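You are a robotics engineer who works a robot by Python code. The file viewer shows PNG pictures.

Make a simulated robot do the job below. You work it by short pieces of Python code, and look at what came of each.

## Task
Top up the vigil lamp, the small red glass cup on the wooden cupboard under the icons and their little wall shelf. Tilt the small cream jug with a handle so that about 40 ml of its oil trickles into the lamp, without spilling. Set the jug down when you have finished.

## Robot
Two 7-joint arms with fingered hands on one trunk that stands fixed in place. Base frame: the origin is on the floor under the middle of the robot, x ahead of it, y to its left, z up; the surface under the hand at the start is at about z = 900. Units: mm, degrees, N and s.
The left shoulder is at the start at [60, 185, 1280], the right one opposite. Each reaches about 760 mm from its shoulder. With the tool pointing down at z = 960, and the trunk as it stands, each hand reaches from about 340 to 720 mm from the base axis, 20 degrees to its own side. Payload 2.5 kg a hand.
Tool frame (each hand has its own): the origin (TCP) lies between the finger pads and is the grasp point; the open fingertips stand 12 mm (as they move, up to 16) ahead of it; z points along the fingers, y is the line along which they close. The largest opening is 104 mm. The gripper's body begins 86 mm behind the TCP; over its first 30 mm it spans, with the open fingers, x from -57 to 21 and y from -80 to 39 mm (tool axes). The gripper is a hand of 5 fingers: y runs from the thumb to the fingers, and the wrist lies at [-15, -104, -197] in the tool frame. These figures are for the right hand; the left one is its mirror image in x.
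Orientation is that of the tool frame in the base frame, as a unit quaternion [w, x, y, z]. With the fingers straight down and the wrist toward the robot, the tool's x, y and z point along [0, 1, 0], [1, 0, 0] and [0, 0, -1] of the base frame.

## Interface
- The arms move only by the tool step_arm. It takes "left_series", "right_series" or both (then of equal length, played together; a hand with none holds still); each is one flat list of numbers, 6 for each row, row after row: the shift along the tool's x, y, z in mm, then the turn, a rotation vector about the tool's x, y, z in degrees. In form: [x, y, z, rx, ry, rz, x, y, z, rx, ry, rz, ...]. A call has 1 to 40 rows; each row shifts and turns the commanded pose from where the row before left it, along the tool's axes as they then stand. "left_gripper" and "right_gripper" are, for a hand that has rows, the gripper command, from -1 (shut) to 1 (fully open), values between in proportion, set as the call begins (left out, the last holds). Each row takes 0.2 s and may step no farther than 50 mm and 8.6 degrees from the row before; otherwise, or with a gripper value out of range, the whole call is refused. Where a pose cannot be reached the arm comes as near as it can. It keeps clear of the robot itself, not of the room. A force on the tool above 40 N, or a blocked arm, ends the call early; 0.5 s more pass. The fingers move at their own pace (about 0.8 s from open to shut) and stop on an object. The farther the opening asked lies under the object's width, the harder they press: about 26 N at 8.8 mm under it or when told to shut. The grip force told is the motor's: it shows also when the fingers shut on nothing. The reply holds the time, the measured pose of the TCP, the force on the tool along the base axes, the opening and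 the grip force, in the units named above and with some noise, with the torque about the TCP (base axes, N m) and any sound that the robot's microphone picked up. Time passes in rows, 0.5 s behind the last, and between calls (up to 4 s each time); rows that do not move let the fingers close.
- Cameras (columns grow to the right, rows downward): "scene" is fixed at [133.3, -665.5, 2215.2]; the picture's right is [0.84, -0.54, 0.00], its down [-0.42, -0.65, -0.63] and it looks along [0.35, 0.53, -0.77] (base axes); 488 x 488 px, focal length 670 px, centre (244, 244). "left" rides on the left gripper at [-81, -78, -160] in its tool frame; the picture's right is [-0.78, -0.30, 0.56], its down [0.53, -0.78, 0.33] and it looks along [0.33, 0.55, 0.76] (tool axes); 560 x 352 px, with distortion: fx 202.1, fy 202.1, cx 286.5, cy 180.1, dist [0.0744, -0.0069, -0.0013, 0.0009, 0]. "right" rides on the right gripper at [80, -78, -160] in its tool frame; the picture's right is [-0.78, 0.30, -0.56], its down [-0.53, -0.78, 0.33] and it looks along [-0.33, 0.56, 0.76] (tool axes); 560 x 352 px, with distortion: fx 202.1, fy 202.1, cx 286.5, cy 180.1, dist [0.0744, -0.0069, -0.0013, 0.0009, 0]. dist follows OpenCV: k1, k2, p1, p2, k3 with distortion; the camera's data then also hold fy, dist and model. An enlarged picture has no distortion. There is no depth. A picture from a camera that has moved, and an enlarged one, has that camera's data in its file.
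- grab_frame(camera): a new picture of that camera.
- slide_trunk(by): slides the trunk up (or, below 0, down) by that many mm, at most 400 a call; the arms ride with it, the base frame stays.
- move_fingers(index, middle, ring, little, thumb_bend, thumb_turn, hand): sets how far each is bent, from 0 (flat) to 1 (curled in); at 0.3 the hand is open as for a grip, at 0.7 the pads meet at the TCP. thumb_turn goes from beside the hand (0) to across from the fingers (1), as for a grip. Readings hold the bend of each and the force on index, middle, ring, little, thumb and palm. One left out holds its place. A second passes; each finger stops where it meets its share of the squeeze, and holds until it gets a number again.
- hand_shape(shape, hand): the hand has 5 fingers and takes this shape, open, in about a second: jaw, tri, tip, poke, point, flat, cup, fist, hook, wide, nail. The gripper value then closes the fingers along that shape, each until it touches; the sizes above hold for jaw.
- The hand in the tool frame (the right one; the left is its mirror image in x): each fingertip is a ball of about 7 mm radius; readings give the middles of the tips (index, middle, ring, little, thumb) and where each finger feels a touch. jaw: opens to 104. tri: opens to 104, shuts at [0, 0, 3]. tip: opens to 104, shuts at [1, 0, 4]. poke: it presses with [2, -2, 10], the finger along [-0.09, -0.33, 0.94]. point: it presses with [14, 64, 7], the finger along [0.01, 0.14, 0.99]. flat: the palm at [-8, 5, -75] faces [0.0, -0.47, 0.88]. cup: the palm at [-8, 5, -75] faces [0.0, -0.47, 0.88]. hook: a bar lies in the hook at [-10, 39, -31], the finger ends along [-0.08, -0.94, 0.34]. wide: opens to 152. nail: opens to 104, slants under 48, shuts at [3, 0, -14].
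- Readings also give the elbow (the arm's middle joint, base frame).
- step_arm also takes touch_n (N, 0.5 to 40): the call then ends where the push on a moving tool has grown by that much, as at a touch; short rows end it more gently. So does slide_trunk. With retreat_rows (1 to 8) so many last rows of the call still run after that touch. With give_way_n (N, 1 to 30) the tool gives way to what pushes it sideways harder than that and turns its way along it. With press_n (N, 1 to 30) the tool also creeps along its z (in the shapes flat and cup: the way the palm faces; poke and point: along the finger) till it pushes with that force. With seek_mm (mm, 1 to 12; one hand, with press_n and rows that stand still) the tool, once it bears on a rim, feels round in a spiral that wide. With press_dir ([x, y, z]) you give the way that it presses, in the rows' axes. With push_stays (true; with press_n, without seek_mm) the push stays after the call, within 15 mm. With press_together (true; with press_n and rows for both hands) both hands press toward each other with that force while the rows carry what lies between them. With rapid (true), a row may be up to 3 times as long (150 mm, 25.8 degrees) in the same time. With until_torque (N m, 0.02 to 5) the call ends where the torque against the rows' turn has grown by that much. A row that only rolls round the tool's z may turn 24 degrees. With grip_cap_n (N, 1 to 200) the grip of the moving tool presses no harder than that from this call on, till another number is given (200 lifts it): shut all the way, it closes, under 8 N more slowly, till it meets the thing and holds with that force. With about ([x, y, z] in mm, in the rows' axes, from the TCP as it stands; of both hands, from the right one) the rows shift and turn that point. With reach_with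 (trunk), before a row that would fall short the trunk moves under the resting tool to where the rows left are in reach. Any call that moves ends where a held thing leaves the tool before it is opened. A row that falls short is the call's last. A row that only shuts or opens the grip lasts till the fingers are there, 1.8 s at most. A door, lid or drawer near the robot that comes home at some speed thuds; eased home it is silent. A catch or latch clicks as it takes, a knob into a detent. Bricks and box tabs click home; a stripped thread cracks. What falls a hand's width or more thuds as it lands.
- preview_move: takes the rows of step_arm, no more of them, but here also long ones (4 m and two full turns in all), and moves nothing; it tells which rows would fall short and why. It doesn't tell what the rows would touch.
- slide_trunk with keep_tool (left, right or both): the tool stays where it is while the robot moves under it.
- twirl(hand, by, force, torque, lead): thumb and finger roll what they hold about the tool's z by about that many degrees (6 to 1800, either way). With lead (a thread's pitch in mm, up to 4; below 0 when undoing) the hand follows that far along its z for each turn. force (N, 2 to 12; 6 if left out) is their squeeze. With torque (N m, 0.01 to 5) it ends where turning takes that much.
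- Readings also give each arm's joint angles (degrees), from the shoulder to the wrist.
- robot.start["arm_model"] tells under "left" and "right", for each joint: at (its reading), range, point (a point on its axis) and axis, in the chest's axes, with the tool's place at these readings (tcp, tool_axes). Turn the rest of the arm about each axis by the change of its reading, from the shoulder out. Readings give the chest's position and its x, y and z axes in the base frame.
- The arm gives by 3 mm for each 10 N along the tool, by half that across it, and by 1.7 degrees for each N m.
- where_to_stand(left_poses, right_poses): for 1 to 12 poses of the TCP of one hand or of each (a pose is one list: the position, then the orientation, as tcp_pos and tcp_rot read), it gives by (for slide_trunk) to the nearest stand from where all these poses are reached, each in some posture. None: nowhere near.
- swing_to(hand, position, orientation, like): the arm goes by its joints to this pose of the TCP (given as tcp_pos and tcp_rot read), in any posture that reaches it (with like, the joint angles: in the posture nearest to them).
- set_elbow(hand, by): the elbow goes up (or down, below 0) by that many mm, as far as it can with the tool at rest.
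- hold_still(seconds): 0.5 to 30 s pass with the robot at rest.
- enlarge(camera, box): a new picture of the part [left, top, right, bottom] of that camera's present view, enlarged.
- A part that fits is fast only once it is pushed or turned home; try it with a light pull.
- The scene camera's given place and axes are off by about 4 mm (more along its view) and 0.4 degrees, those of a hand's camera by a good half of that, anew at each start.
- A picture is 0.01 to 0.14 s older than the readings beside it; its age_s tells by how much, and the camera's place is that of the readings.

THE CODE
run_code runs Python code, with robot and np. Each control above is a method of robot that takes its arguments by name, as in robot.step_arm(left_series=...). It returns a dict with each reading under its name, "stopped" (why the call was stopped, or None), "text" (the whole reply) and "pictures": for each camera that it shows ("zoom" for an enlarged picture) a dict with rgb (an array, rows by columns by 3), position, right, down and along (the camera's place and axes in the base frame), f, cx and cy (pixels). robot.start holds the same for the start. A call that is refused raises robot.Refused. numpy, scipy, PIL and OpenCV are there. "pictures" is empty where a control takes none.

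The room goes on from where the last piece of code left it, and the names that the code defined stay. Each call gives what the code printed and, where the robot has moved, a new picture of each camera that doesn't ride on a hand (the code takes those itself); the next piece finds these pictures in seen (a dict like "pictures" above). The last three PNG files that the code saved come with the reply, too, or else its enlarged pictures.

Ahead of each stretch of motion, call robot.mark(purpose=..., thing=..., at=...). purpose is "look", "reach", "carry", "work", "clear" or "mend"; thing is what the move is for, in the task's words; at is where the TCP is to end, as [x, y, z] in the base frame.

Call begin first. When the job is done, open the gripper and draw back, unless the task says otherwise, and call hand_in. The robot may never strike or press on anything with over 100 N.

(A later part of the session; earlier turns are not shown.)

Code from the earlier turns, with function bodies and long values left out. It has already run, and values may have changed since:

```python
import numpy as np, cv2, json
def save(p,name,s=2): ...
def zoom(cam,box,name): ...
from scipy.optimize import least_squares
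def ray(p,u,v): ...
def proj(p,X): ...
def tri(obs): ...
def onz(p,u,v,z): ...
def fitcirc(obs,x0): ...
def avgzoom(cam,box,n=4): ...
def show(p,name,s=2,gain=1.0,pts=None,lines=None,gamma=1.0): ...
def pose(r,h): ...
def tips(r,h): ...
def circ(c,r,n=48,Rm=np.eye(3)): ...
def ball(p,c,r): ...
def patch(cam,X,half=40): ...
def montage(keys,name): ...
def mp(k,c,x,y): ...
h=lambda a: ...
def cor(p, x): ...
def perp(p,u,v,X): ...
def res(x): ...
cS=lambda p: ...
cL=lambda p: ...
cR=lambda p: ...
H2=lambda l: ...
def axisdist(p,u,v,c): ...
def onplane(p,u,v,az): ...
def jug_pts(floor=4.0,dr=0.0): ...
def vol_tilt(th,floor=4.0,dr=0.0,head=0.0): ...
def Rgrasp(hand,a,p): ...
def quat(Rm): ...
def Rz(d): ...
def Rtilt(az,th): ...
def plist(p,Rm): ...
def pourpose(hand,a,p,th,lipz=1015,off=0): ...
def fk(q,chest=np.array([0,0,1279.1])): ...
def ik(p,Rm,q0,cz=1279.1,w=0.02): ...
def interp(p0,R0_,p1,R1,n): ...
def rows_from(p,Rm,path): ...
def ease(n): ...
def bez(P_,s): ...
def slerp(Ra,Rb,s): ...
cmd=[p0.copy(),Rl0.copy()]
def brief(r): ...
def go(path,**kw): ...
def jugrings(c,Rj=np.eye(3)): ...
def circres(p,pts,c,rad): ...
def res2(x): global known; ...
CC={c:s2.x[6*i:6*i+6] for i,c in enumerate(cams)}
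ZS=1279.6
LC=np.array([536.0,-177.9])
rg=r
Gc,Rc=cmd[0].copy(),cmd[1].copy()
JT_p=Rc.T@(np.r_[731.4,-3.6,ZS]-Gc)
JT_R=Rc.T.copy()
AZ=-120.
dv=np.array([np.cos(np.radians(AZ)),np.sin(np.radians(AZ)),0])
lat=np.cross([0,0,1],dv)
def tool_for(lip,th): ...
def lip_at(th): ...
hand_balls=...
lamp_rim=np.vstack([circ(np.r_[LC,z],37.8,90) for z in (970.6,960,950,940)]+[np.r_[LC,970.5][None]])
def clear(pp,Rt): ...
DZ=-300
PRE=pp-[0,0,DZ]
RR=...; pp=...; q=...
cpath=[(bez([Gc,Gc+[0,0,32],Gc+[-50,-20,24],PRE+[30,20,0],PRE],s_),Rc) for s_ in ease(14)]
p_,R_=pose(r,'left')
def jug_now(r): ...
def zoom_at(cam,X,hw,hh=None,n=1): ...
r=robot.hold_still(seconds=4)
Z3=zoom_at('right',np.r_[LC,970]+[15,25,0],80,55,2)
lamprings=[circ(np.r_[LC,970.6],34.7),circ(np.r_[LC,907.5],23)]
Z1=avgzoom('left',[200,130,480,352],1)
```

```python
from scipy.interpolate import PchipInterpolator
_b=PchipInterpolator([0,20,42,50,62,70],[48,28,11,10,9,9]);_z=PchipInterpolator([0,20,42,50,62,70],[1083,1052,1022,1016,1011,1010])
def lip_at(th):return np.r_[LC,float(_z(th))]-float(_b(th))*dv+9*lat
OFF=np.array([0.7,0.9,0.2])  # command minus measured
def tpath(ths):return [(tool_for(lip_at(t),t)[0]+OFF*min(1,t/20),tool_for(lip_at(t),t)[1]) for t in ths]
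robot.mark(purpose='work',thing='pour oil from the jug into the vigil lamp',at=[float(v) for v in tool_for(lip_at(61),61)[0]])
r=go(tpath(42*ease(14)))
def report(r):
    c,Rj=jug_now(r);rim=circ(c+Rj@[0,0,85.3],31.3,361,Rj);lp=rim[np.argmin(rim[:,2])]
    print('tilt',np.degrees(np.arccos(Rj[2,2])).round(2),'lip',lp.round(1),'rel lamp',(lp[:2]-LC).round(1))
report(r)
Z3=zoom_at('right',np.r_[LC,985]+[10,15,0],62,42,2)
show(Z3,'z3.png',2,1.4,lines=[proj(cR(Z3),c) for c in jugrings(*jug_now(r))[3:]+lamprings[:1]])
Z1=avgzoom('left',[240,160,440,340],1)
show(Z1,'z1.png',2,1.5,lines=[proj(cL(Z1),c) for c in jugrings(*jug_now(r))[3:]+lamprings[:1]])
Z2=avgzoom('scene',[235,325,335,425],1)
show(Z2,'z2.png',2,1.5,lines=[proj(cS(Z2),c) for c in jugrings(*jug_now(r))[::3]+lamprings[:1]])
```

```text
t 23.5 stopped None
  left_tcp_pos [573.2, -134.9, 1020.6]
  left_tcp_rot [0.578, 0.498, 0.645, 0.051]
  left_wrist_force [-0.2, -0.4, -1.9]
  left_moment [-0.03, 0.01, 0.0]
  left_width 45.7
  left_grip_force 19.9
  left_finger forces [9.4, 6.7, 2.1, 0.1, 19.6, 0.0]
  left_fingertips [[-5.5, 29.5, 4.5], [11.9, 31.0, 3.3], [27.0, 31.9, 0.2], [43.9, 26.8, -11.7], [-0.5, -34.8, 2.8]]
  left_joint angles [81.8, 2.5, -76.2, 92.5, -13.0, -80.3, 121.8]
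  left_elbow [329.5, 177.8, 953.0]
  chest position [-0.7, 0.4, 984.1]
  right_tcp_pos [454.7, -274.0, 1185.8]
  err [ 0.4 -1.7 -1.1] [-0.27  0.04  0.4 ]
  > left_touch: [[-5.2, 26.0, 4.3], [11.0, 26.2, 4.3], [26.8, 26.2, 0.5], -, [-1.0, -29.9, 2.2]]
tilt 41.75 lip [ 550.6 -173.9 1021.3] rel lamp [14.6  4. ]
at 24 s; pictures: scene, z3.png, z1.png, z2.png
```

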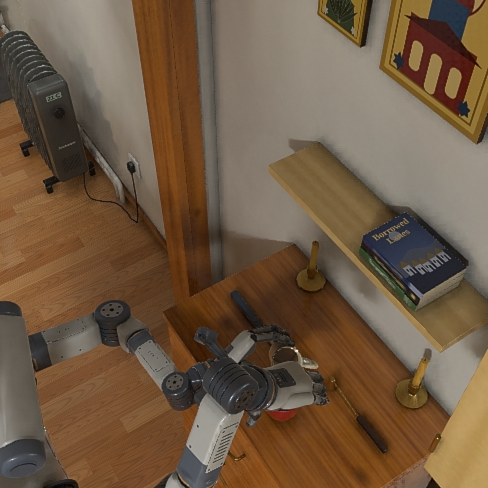

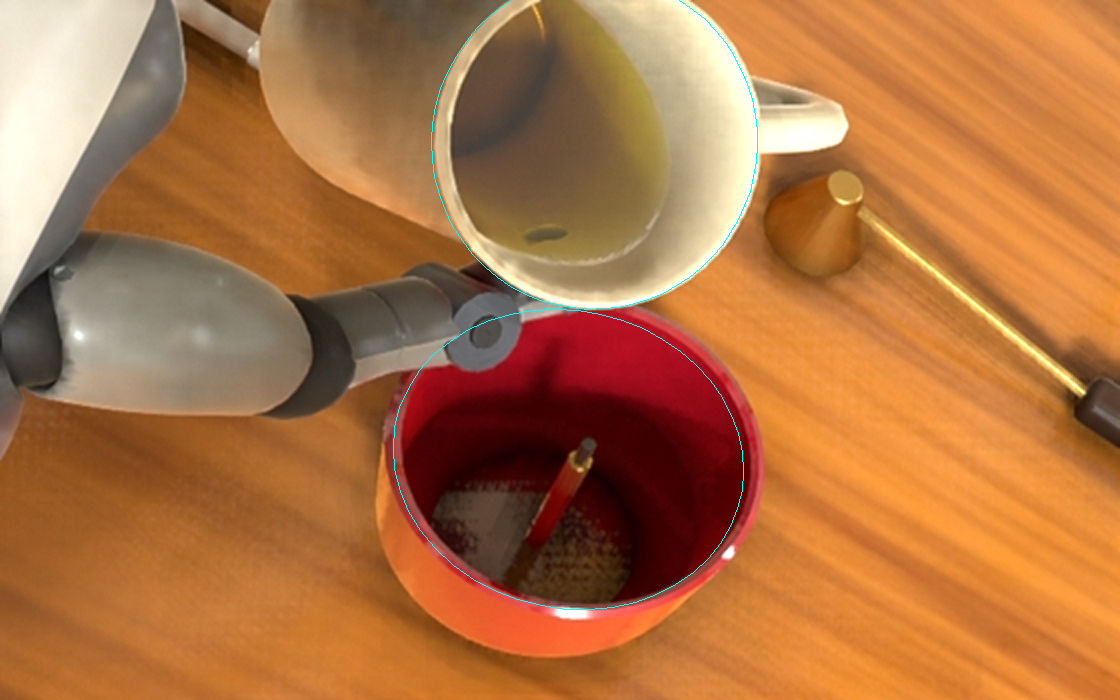

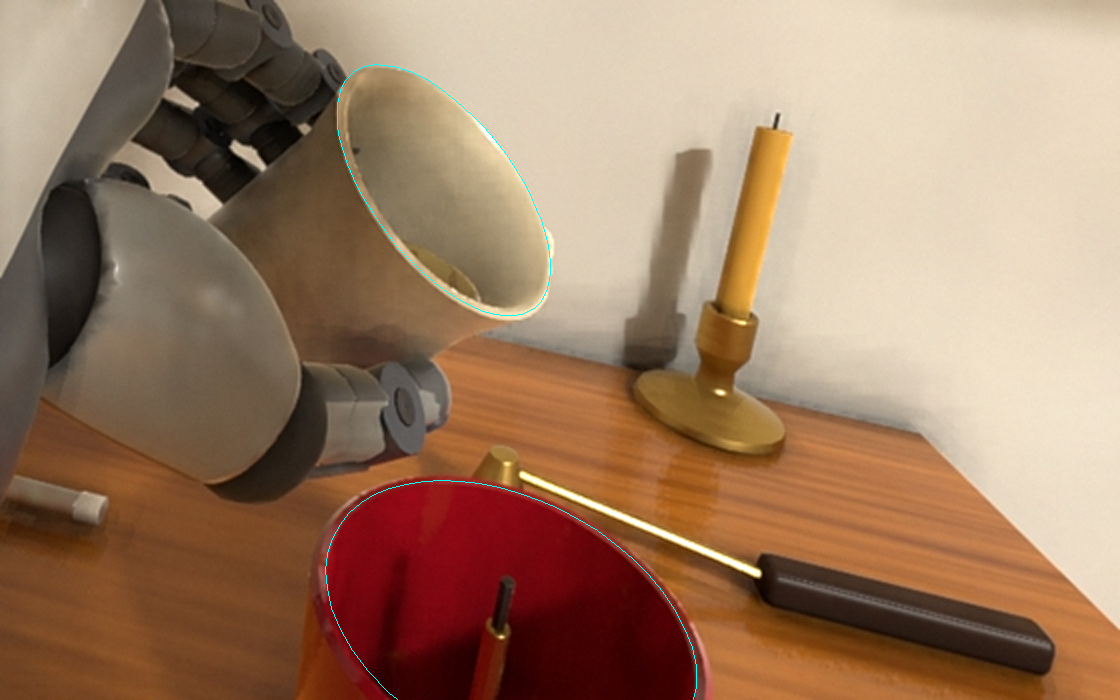

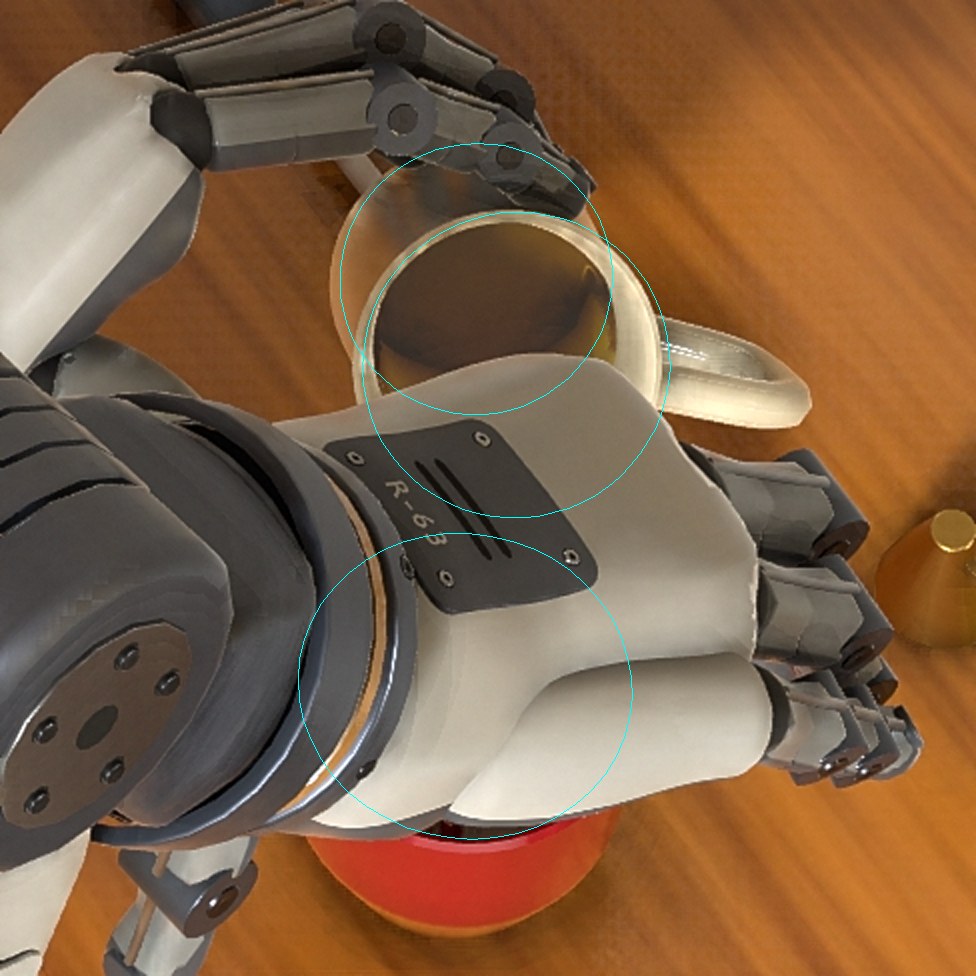

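```python
OFF=np.array([0.0,0.9,0.6])
r=go(tpath(42+13*np.sin(np.arange(1,13)/12*np.pi/2)));report(r)
BR=[int(v) for v in (lambda u,v:(u-47,v-32,u+47,v+32))(*proj(cR(robot.grab_frame(camera='right')['pictures']['right']),np.r_[LC,965]+[5,8,0])[0])]
Z1=avgzoom('left',[260,190,420,330],1)
Z3=avgzoom('right',BR,1)
show(Z1,'z1.png',2,1.5);show(Z3,'z3.png',2,1.5,gamma=.8)
print(BR)
```

```text
t 26.9 stopped None
  left_tcp_pos [570.3, -136.7, 1023.4]
  left_tcp_rot [0.562, 0.549, 0.602, 0.144]
  left_wrist_force [-0.2, -0.7, -1.8]
  left_moment [-0.01, 0.01, 0.0]
  left_width 45.9
  left_grip_force 20.6
  left_finger forces [9.4, 7.0, 1.9, 0.0, 20.1, 0.0]
  left_fingertips [[-6.8, 29.2, 5.0], [11.9, 31.0, 3.3], [27.0, 31.9, 0.2], [43.9, 26.8, -11.7], [0.0, -34.6, 3.0]]
  left_joint angles [84.1, 3.7, -80.8, 92.9, -16.3, -78.3, 115.2]
  left_elbow [330.1, 182.9, 959.2]
  chest position [-0.8, 0.4, 984.0]
  right_tcp_pos [454.5, -273.7, 1186.2]
  err [-0.5 -1.3 -0.3] [-0.13 -0.23  0.38]
  > left_touch: [[-6.9, 25.9, 3.9], [10.5, 25.8, 3.7], [27.8, 26.6, -0.2], -, [0.2, -29.9, 2.6]]
tilt 55.0 lip [ 548.3 -174.8 1013.7] rel lamp [12.3  3.1]
[137, 140, 231, 204]
at 29 s; pictures: scene, z1.png, z3.png
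```

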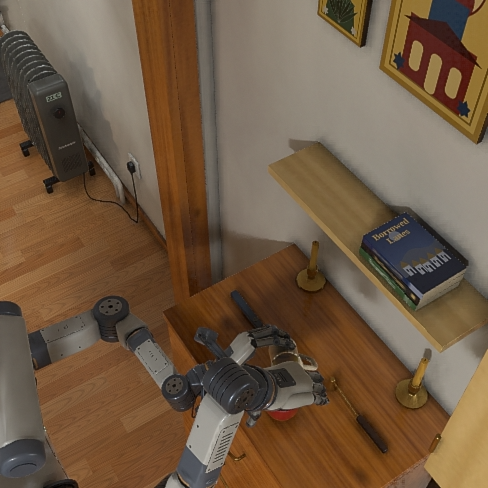

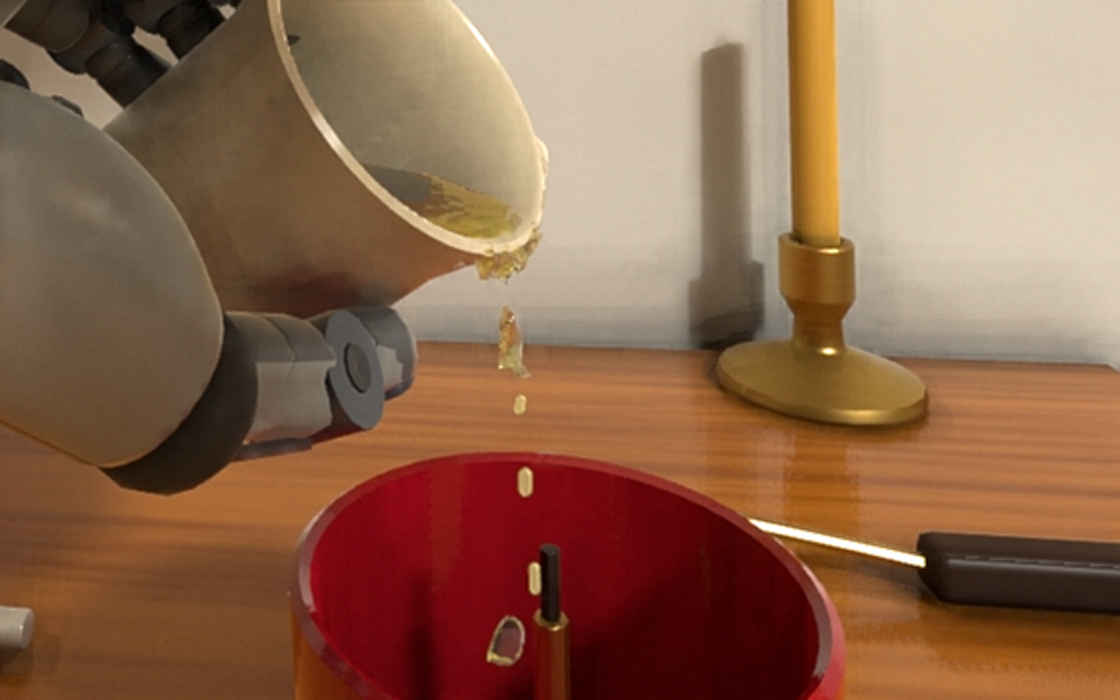

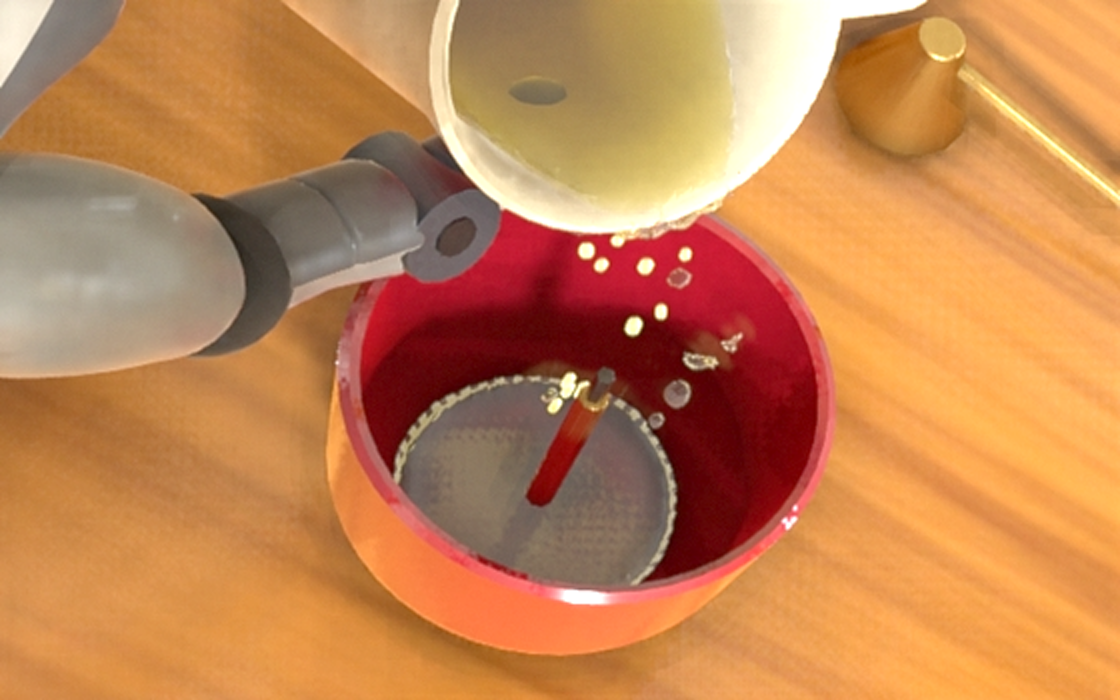

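```python
Z3=avgzoom('right',BR,1);Z1=avgzoom('left',[260,190,420,330],1)
show(Z1,'z1.png',2,1.5);show(Z3,'z3.png',2,1.5,gamma=.8)
print(robot.grab_frame(camera='right')['text'][:200])
```

```text
taken
at 36 s; pictures: z1.png, z3.png
```

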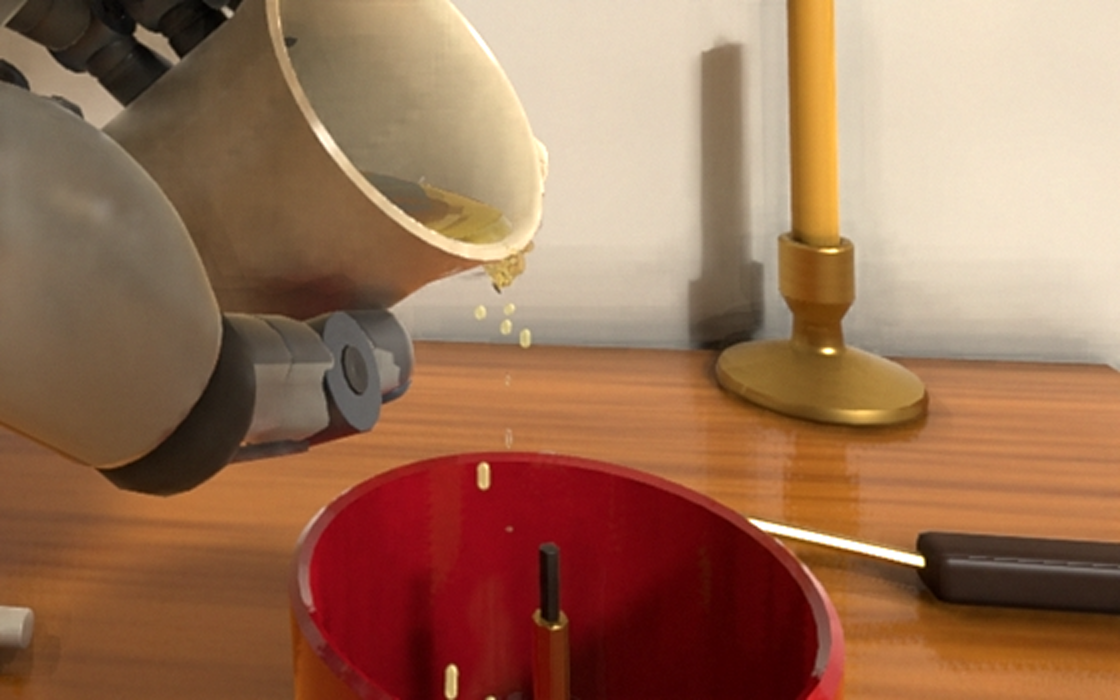

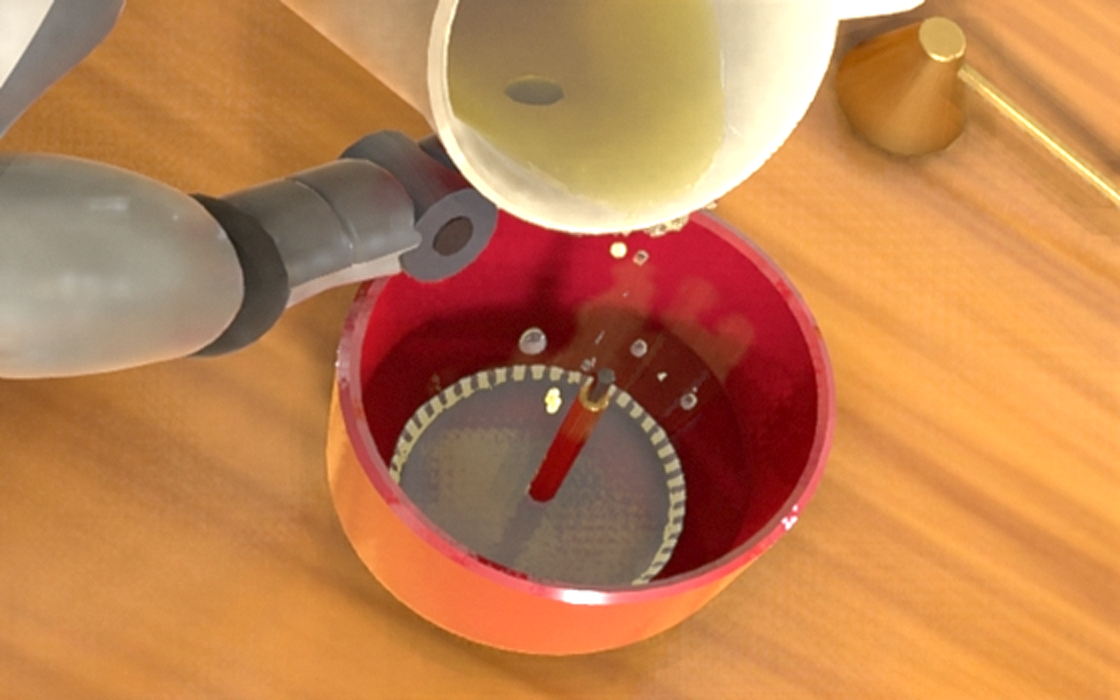

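```python
def lampcam(Z):
    # pin this picture's camera to the lamp's inner rim
    p=cR(Z);pts=H2([(361,360),(372,435),(420,510),(500,567),(600,588),(700,568),(785,500),(817,410),(795,315),(745,248)])
    def f(x):return circres(cor(p,np.r_[x[0],x[1],x[2],0,0,0]),pts,np.r_[LC,970.6],34.7)+[x[2]*.1]
    s_=least_squares(f,[0,0,0.]);return cor(p,np.r_[s_.x,0,0,0]),s_
pc,s_=lampcam(Z3);print(s_.x,s_.fun.round(2))
ZF=907.3
def rl(z):return np.interp(z,[ZF,928.9,970.6],[22.9,33.6,34.7])
def vol_l(z):
    zz=np.linspace(ZF,z,200);return np.trapezoid(np.pi*rl(zz)**2,zz)/1000 if hasattr(np,'trapezoid') else np.trapz(np.pi*rl(zz)**2,zz)/1000
def level(pc,pts):
    s_=least_squares(lambda x:circres(pc,pts,np.r_[LC,x[0]],rl(x[0])),[912.]);
    s3=least_squares(lambda x:circres(pc,pts,np.r_[LC,x[0]],x[1]),[912.,25.])
    return s_.x[0],vol_l(s_.x[0]),s_.fun.round(2),s3.x
print(level(pc,H2([(389,470),(410,417),(465,377),(530,365),(620,388),(668,435),(686,500),(672,550),(650,580)])))
print('wick entry',axisdist(pc,h(542),h(490),LC))
show(Z3,'z3.png',2,1.5,gamma=.8,lines=[proj(pc,circ(np.r_[LC,z],rl(z))) for z in (ZF,924.4,928.9,970.6)])
```

```text
[-2.39  1.11  1.16] [-0.23 -0.24 -0.06  0.52  0.43 -0.01 -0.47 -0.36 -0.09  0.79  0.12]
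(np.float64(912.2108206655917), np.float64(8.980381198099018), array([-0.81,  0.09,  0.19,  0.13,  0.56,  0.37, -0.06, -0.56, -0.63]), array([914.31,  24.89]))
wick entry (np.float64(0.016473748295601828), np.float64(914.3824964767196))
at 36 s; pictures: z3.png
```

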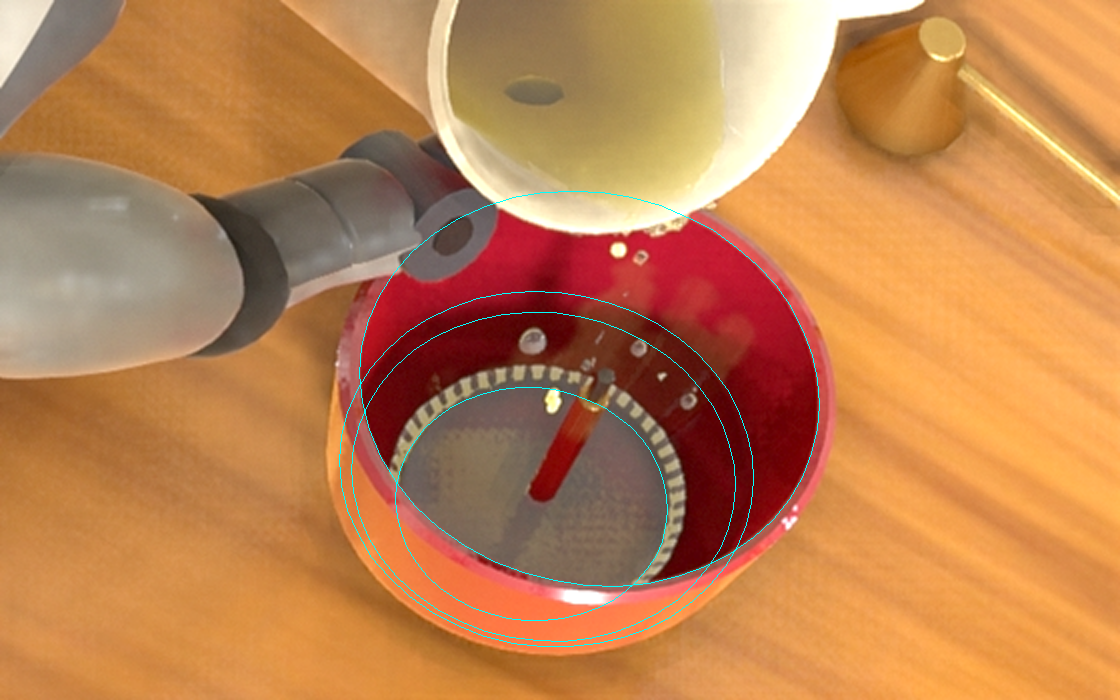

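```python
lip55=lip_at(55)
def lipB(s_):
    return lip55+(np.r_[LC+[4.0,0.0],1011.5]-lip55)*s_
pth=[]
for k in range(1,13):
    s_=ease(12)[k-1];sp=min(1,k/7);sp=sp*sp*(3-2*sp)
    pp,RR=tool_for(lipB(sp),55+7*s_);pth.append((pp+OFF,RR))
print([clear(a_-OFF,b_) for a_,b_ in pth[::3]+pth[-1:]])
assert min(clear(a_-OFF,b_)[0] for a_,b_ in pth)>6
r=go(pth);report(r)
Z1=avgzoom('left',[260,190,420,330],1)
Z3=avgzoom('right',BR,1)
show(Z1,'z1.png',2,1.5);show(Z3,'z3.png',2,1.5,gamma=.8)
```

```text
[(np.float64(9.7), np.float64(21.0), np.float64(68.8)), (np.float64(9.2), np.float64(19.1), np.float64(68.5)), (np.float64(9.2), np.float64(19.0), np.float64(68.8)), (np.float64(9.9), np.float64(20.9), np.float64(69.7)), (np.float64(10.1), np.float64(21.4), np.float64(70.0))]
t 38.5 stopped None
  left_tcp_pos [561.5, -140.7, 1026.3]
  left_tcp_rot [0.549, 0.575, 0.576, 0.191]
  left_wrist_force [0.7, -0.1, -1.7]
  left_moment [-0.04, 0.03, -0.01]
  left_width 45.9
  left_grip_force 20.0
  left_finger forces [9.9, 6.7, 2.1, 0.1, 20.2, 0.1]
  left_fingertips [[-6.4, 29.9, 3.4], [11.2, 28.7, 4.2], [26.6, 31.1, 0.3], [43.9, 26.8, -11.7], [0.0, -34.6, 3.0]]
  left_joint angles [86.6, 4.0, -83.8, 94.5, -16.7, -78.9, 111.7]
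  left_elbow [328.5, 184.4, 967.7]
  chest position [-0.4, 0.4, 982.6]
  right_tcp_pos [454.5, -273.6, 1186.3]
  err [-0.1 -0.3 -0.7] [-0.05 -0.06  0.18]
  > left_touch: [[-6.5, 24.9, 4.2], [10.4, 25.7, 4.0], [26.6, 25.3, -0.3], -, [0.2, -30.8, 3.0]]
tilt 61.99 lip [ 540.1 -177.4 1011.4] rel lamp [4.1 0.5]
at 40 s; pictures: scene, z1.png, z3.png
```

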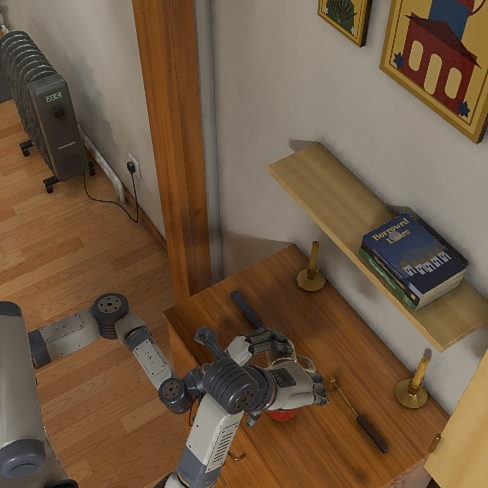

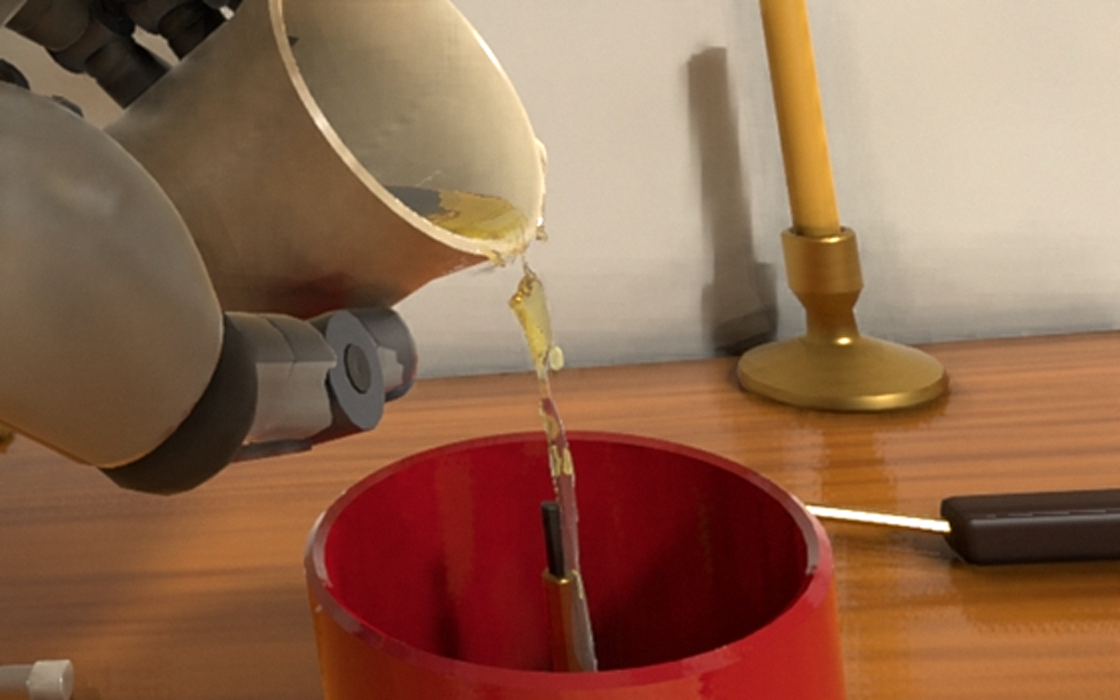

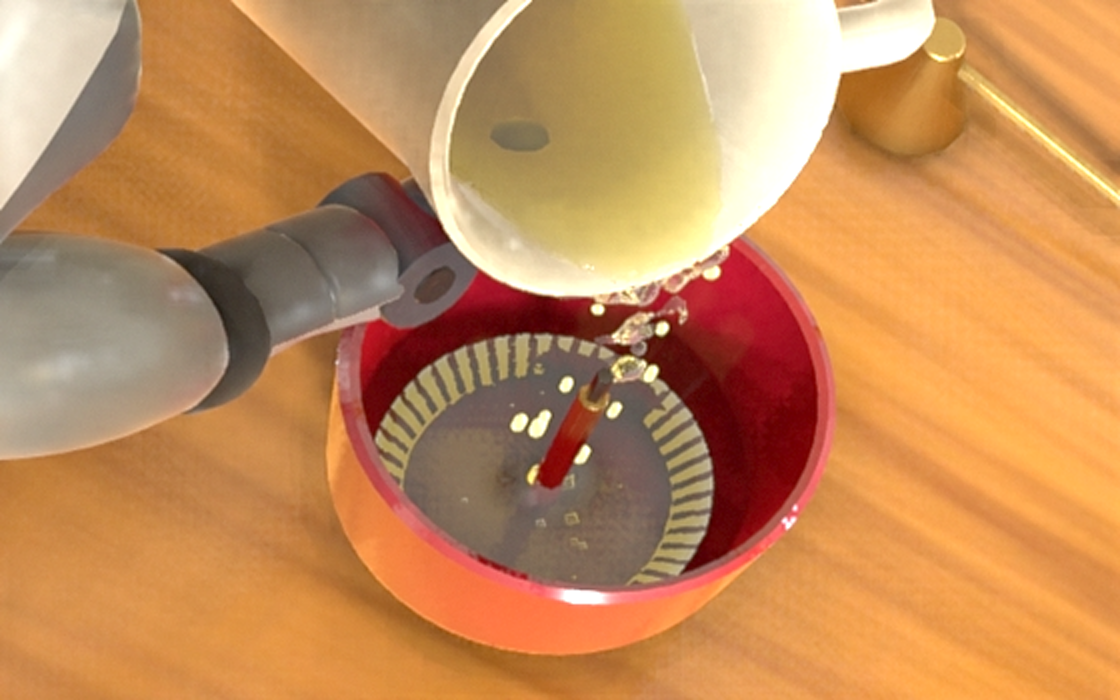

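```python
Zp=Z3
Z3=avgzoom('right',BR,1)
print('prev',level(pc,H2([(374,437),(400,388),(460,347),(530,333),(610,352),(680,400),(713,475),(706,535),(685,570)])),axisdist(pc,h(549),h(476),LC))
show(Z3,'z3.png',2,1.5,gamma=.8)
show(Z3,'z3b.png',2,1.5,gamma=.8,lines=[proj(pc,circ(np.r_[LC,z],rl(z))) for z in (924.4,)])
print([(z,round(vol_l(z),1)) for z in range(918,928)])
```

```text
prev (np.float64(919.2240457855829), np.float64(25.147472480404776), array([-0.4 ,  0.23,  0.27,  0.36, -0.34,  0.11, -0.02, -0.07, -0.36]), array([919.93,  28.64])) (np.float64(0.13455742648707922), np.float64(922.3345458368508))
[(918, np.float64(22.0)), (919, np.float64(24.6)), (920, np.float64(27.2)), (921, np.float64(29.9)), (922, np.float64(32.7)), (923, np.float64(35.6)), (924, np.float64(38.6)), (925, np.float64(41.8)), (926, np.float64(45.0)), (927, np.float64(48.3))]
at 44 s; pictures: z3.png, z3b.png
```

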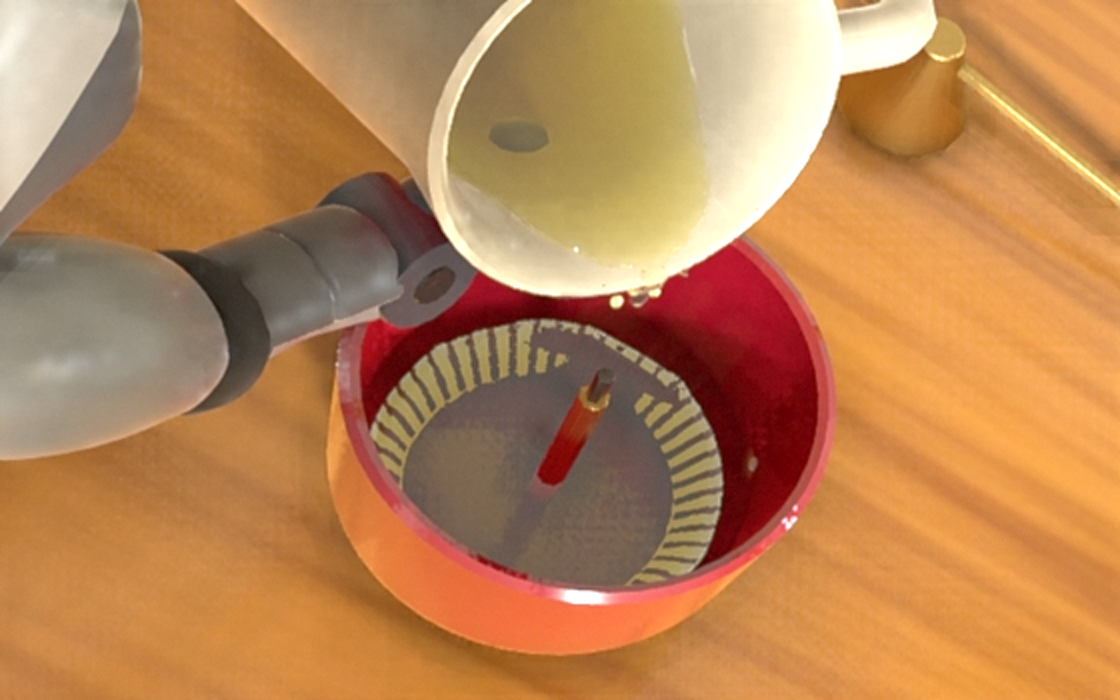

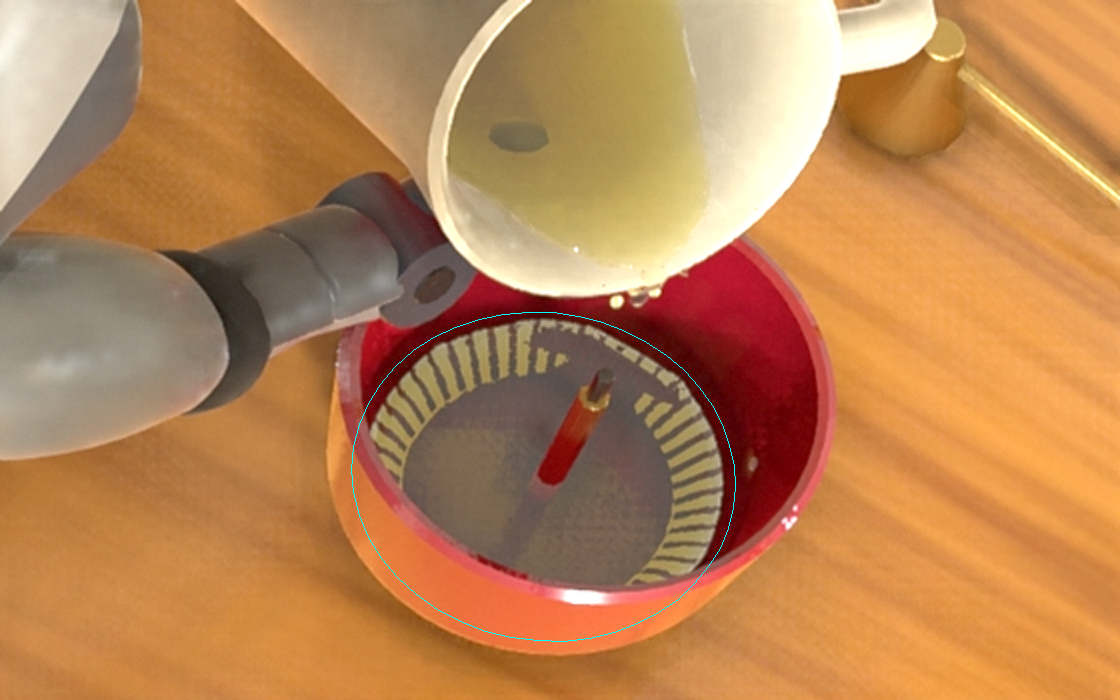

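```python
print('t44',level(pc,H2([(368,432),(395,380),(460,333),(530,319),(610,337),(685,385),(723,470),(718,530),(695,568)])))
def tilt_to(t0,t1,n):
    return [(lambda pr:(pr[0]+OFF,pr[1]))(tool_for(lipB(1),t0+(t1-t0)*s_)) for s_ in ease(n)]
r=go(tilt_to(62,63.1,4));report(r)
Z3=avgzoom('right',BR,1)
show(Z3,'z3.png',2,1.5,gamma=.8)
show(Z3,'z3b.png',2,1.5,gamma=.8,lines=[proj(pc,circ(np.r_[LC,z],rl(z))) for z in (924.4,)])
```

```text
t44 (np.float64(922.0260962399996), np.float64(32.8100544784162), array([-0.74, -0.1 ,  0.5 ,  0.66, -0.13,  0.27, -0.26, -0.07, -0.59]), array([923.8 ,  29.77]))
t 48.3 stopped None
  left_tcp_pos [561.7, -141.2, 1026.3]
  left_tcp_rot [0.547, 0.578, 0.573, 0.196]
  left_wrist_force [0.3, -0.1, -1.3]
  left_moment [-0.03, 0.0, -0.03]
  left_width 45.9
  left_grip_force 19.7
  left_finger forces [10.5, 7.1, 1.8, 0.0, 20.7, 0.0]
  left_fingertips [[-6.4, 29.9, 3.4], [9.7, 30.5, 4.2], [27.1, 32.4, 0.2], [43.9, 26.8, -11.7], [0.0, -34.6, 3.0]]
  left_joint angles [86.9, 4.1, -84.0, 94.4, -16.7, -78.6, 111.1]
  left_elbow [329.9, 183.9, 971.3]
  chest position [-0.4, 0.4, 982.6]
  right_tcp_pos [454.5, -273.7, 1186.2]
  err [ 0.3 -0.5 -1.6] [-0.28  0.16  0.14]
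  > left_touch: [[-6.4, 26.2, 4.1], [9.8, 26.5, 3.8], [26.8, 25.6, -0.1], -, [-0.3, -29.7, 3.1]]
tilt 62.77 lip [ 540.3 -177.7 1010.8] rel lamp [4.3 0.2]
at 49 s; pictures: scene, z3.png, z3b.png
```

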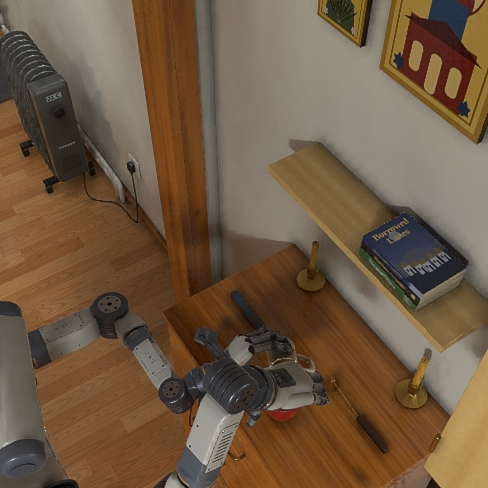

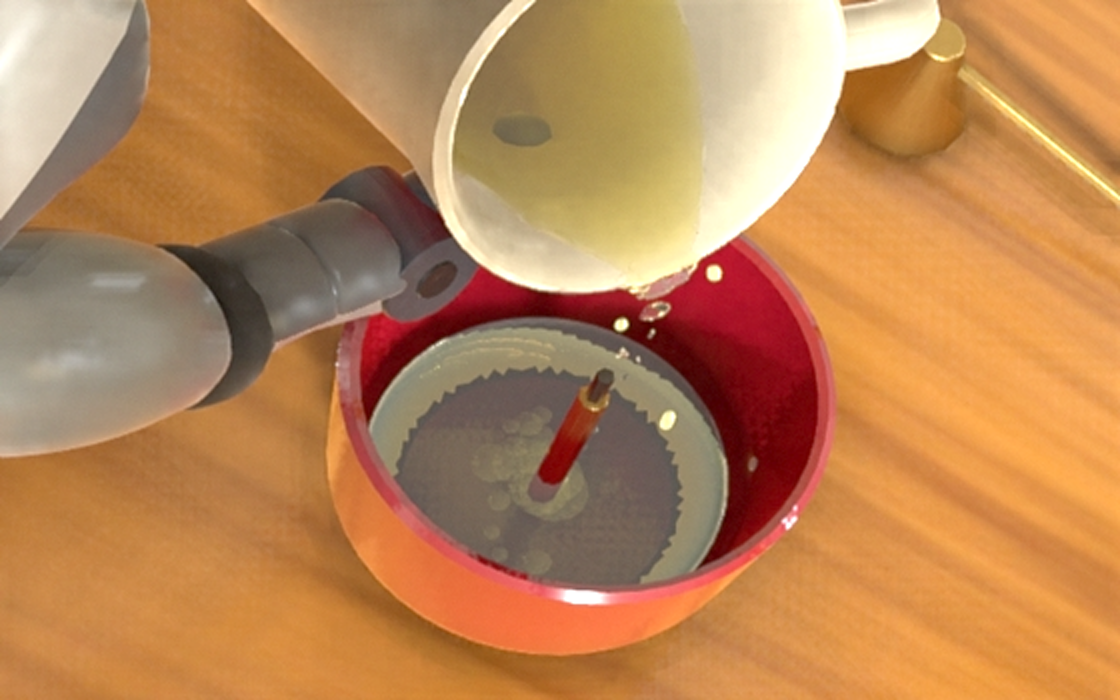

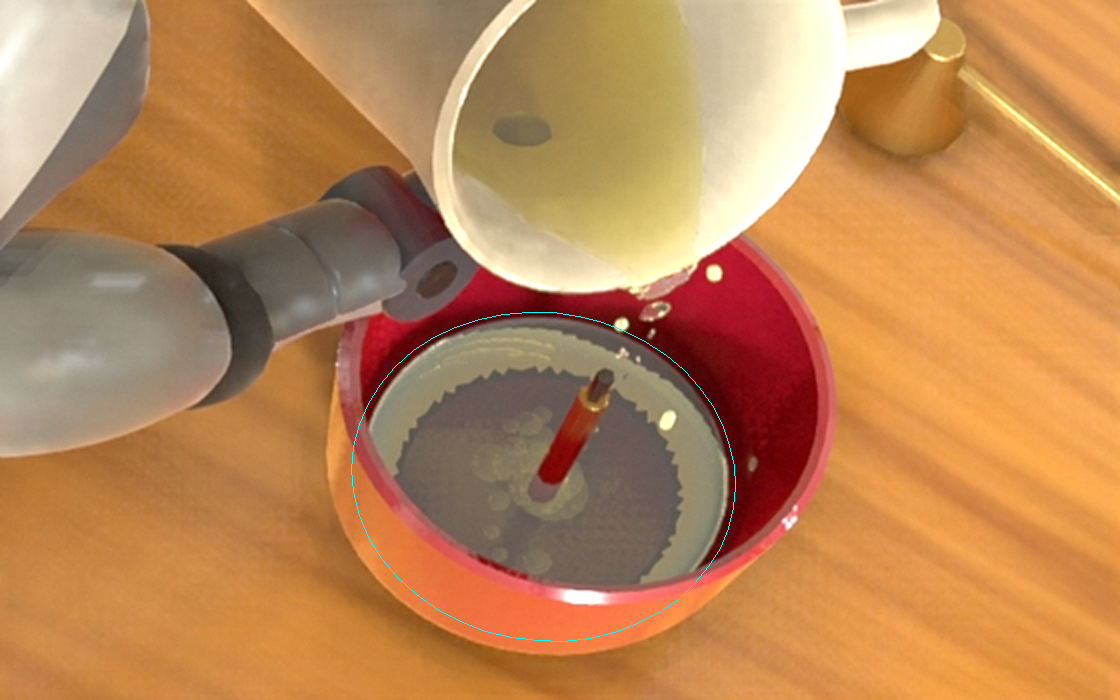

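```python
print('t49',level(pc,H2([(368,425),(395,377),(460,330),(530,316),(610,329),(685,376),(729,480),(721,530),(697,568)])))
Z3=avgzoom('right',BR,1)
show(Z3,'z3.png',2,1.5,gamma=.8)
show(Z3,'z3b.png',2,1.5,gamma=.8,lines=[proj(pc,circ(np.r_[LC,z],rl(z))) for z in (924.4,)])
```

```text
t49 (np.float64(922.9964824357955), np.float64(35.63400313028614), array([-0.91, -0.44,  0.22,  0.38,  0.48,  0.61, -0.03, -0.18, -0.83]), array([925.76,  30.02]))
at 51 s; pictures: z3.png, z3b.png
```

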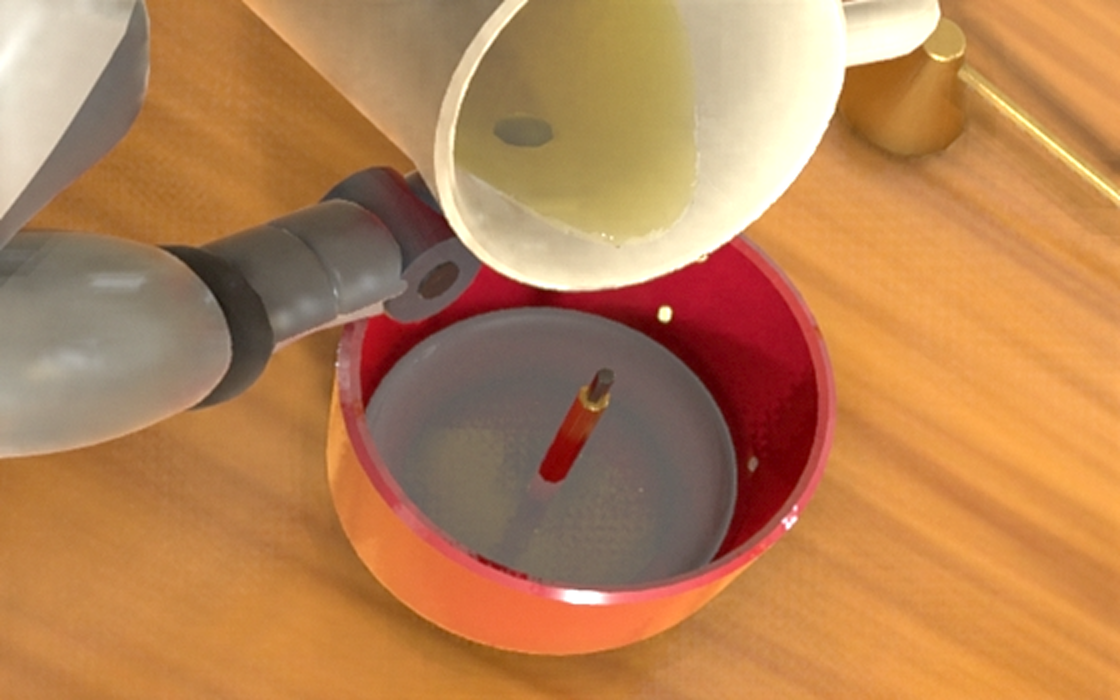

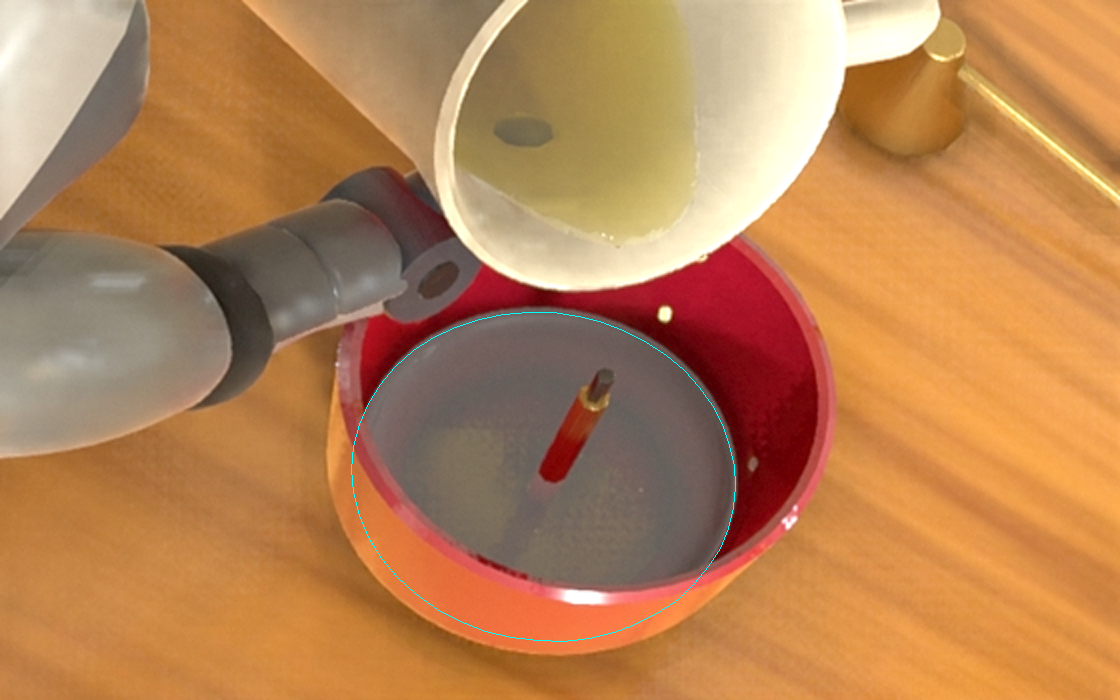

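```python
_bx=PchipInterpolator([0,20,42,63.1],[0,.35,1,1])
def lip_back(th):
    a_=lip_at(th);e_=lipB(1)-lip_at(63.1);return a_+e_*float(_bx(th))
ths=np.r_[63.1-21.1*ease(7),42,42,42-42*ease(12)]
pth=[(lambda pr:(pr[0]+OFF,pr[1]))(tool_for(lip_back(t),t)) for t in ths]
cl=np.array([clear(a_-OFF,b_) for a_,b_ in pth]);print(cl.min(0))
assert cl.min()>6
robot.mark(purpose='work',thing='tilt the jug back upright',at=[float(v) for v in pth[-1][0]])
r=go(pth);report(r)
r=robot.hold_still(seconds=4);brief(r);rw1=r
Z3=avgzoom('right',BR,2)
show(Z3,'z3.png',2,1.5,gamma=.8)
c_,Rj=jug_now(r)
Z4=zoom_at('right',c_+[0,0,60],55,38,2)
show(Z4,'z4.png',2,1.4)
Z1=avgzoom('left',[200,130,480,352],1);show(Z1,'z1.png',2,1.5,lines=[proj(cL(Z1),c) for c in jugrings(*jug_now(r))[3:]])
```

```text
[10.1 11.2 69.6]
t 55.7 stopped None
  left_tcp_pos [584.1, -111.4, 1053.4]
  left_tcp_rot [0.58, 0.298, 0.719, -0.239]
  left_wrist_force [-1.8, -0.7, -0.5]
  left_moment [0.03, 0.0, -0.04]
  left_width 45.9
  left_grip_force 20.0
  left_finger forces [10.3, 8.1, 2.3, 0.1, 20.8, 0.0]
  left_fingertips [[-6.4, 29.9, 3.4], [10.8, 31.2, 4.2], [27.1, 32.4, 0.2], [43.9, 26.8, -11.7], [0.0, -34.6, 3.0]]
  left_joint angles [78.2, -0.8, -54.7, 90.4, 2.0, -84.0, 135.8]
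  left_elbow [326.1, 166.5, 935.1]
  chest position [0.0, -0.1, 981.3]
  right_tcp_pos [454.4, -273.9, 1186.1]
  err [-0.6  0.   0.3] [ 0.21 -0.18  0.23]
  > left_touch: [[-5.8, 25.6, 3.7], [10.6, 26.8, 4.0], [26.4, 27.4, -0.1], -, [0.8, -30.0, 2.8]]
tilt 0.28 lip [ 562.3 -136.6 1083.7] rel lamp [26.3 41.3]
t 59.7 stopped None
  left_tcp_pos [584.1, -111.3, 1053.3]
  left_tcp_rot [0.58, 0.298, 0.719, -0.239]
  left_wrist_force [0.0, -0.1, -0.8]
  left_moment [0.01, -0.03, -0.01]
  left_width 46.0
  left_grip_force 20.1
  left_finger forces [10.6, 7.3, 2.0, 0.0, 19.9, 0.1]
  left_fingertips [[-6.4, 29.9, 3.4], [10.8, 31.2, 4.2], [26.9, 30.8, -0.4], [43.9, 26.8, -11.7], [-0.9, -35.2, 2.4]]
  left_joint angles [78.2, -0.8, -54.8, 90.4, 1.9, -84.0, 135.8]
  left_elbow [326.1, 166.5, 935.1]
  chest position [0.1, 0.0, 981.3]
  right_tcp_pos [454.5, -273.8, 1186.2]
  err [-0.6  0.1  0.2] [ 0.21 -0.18  0.23]
  > left_mean force: [-0.01, 0.03, -1.33]
  > left_touch: [[-6.3, 26.1, 4.6], [11.2, 25.9, 4.2], [28.0, 26.7, 0.2], -, [-1.1, -29.8, 2.4]]
  > right_mean force: [-0.04, 0.01, 0.04]
at 60 s; pictures: scene, z3.png, z4.png, z1.png
```

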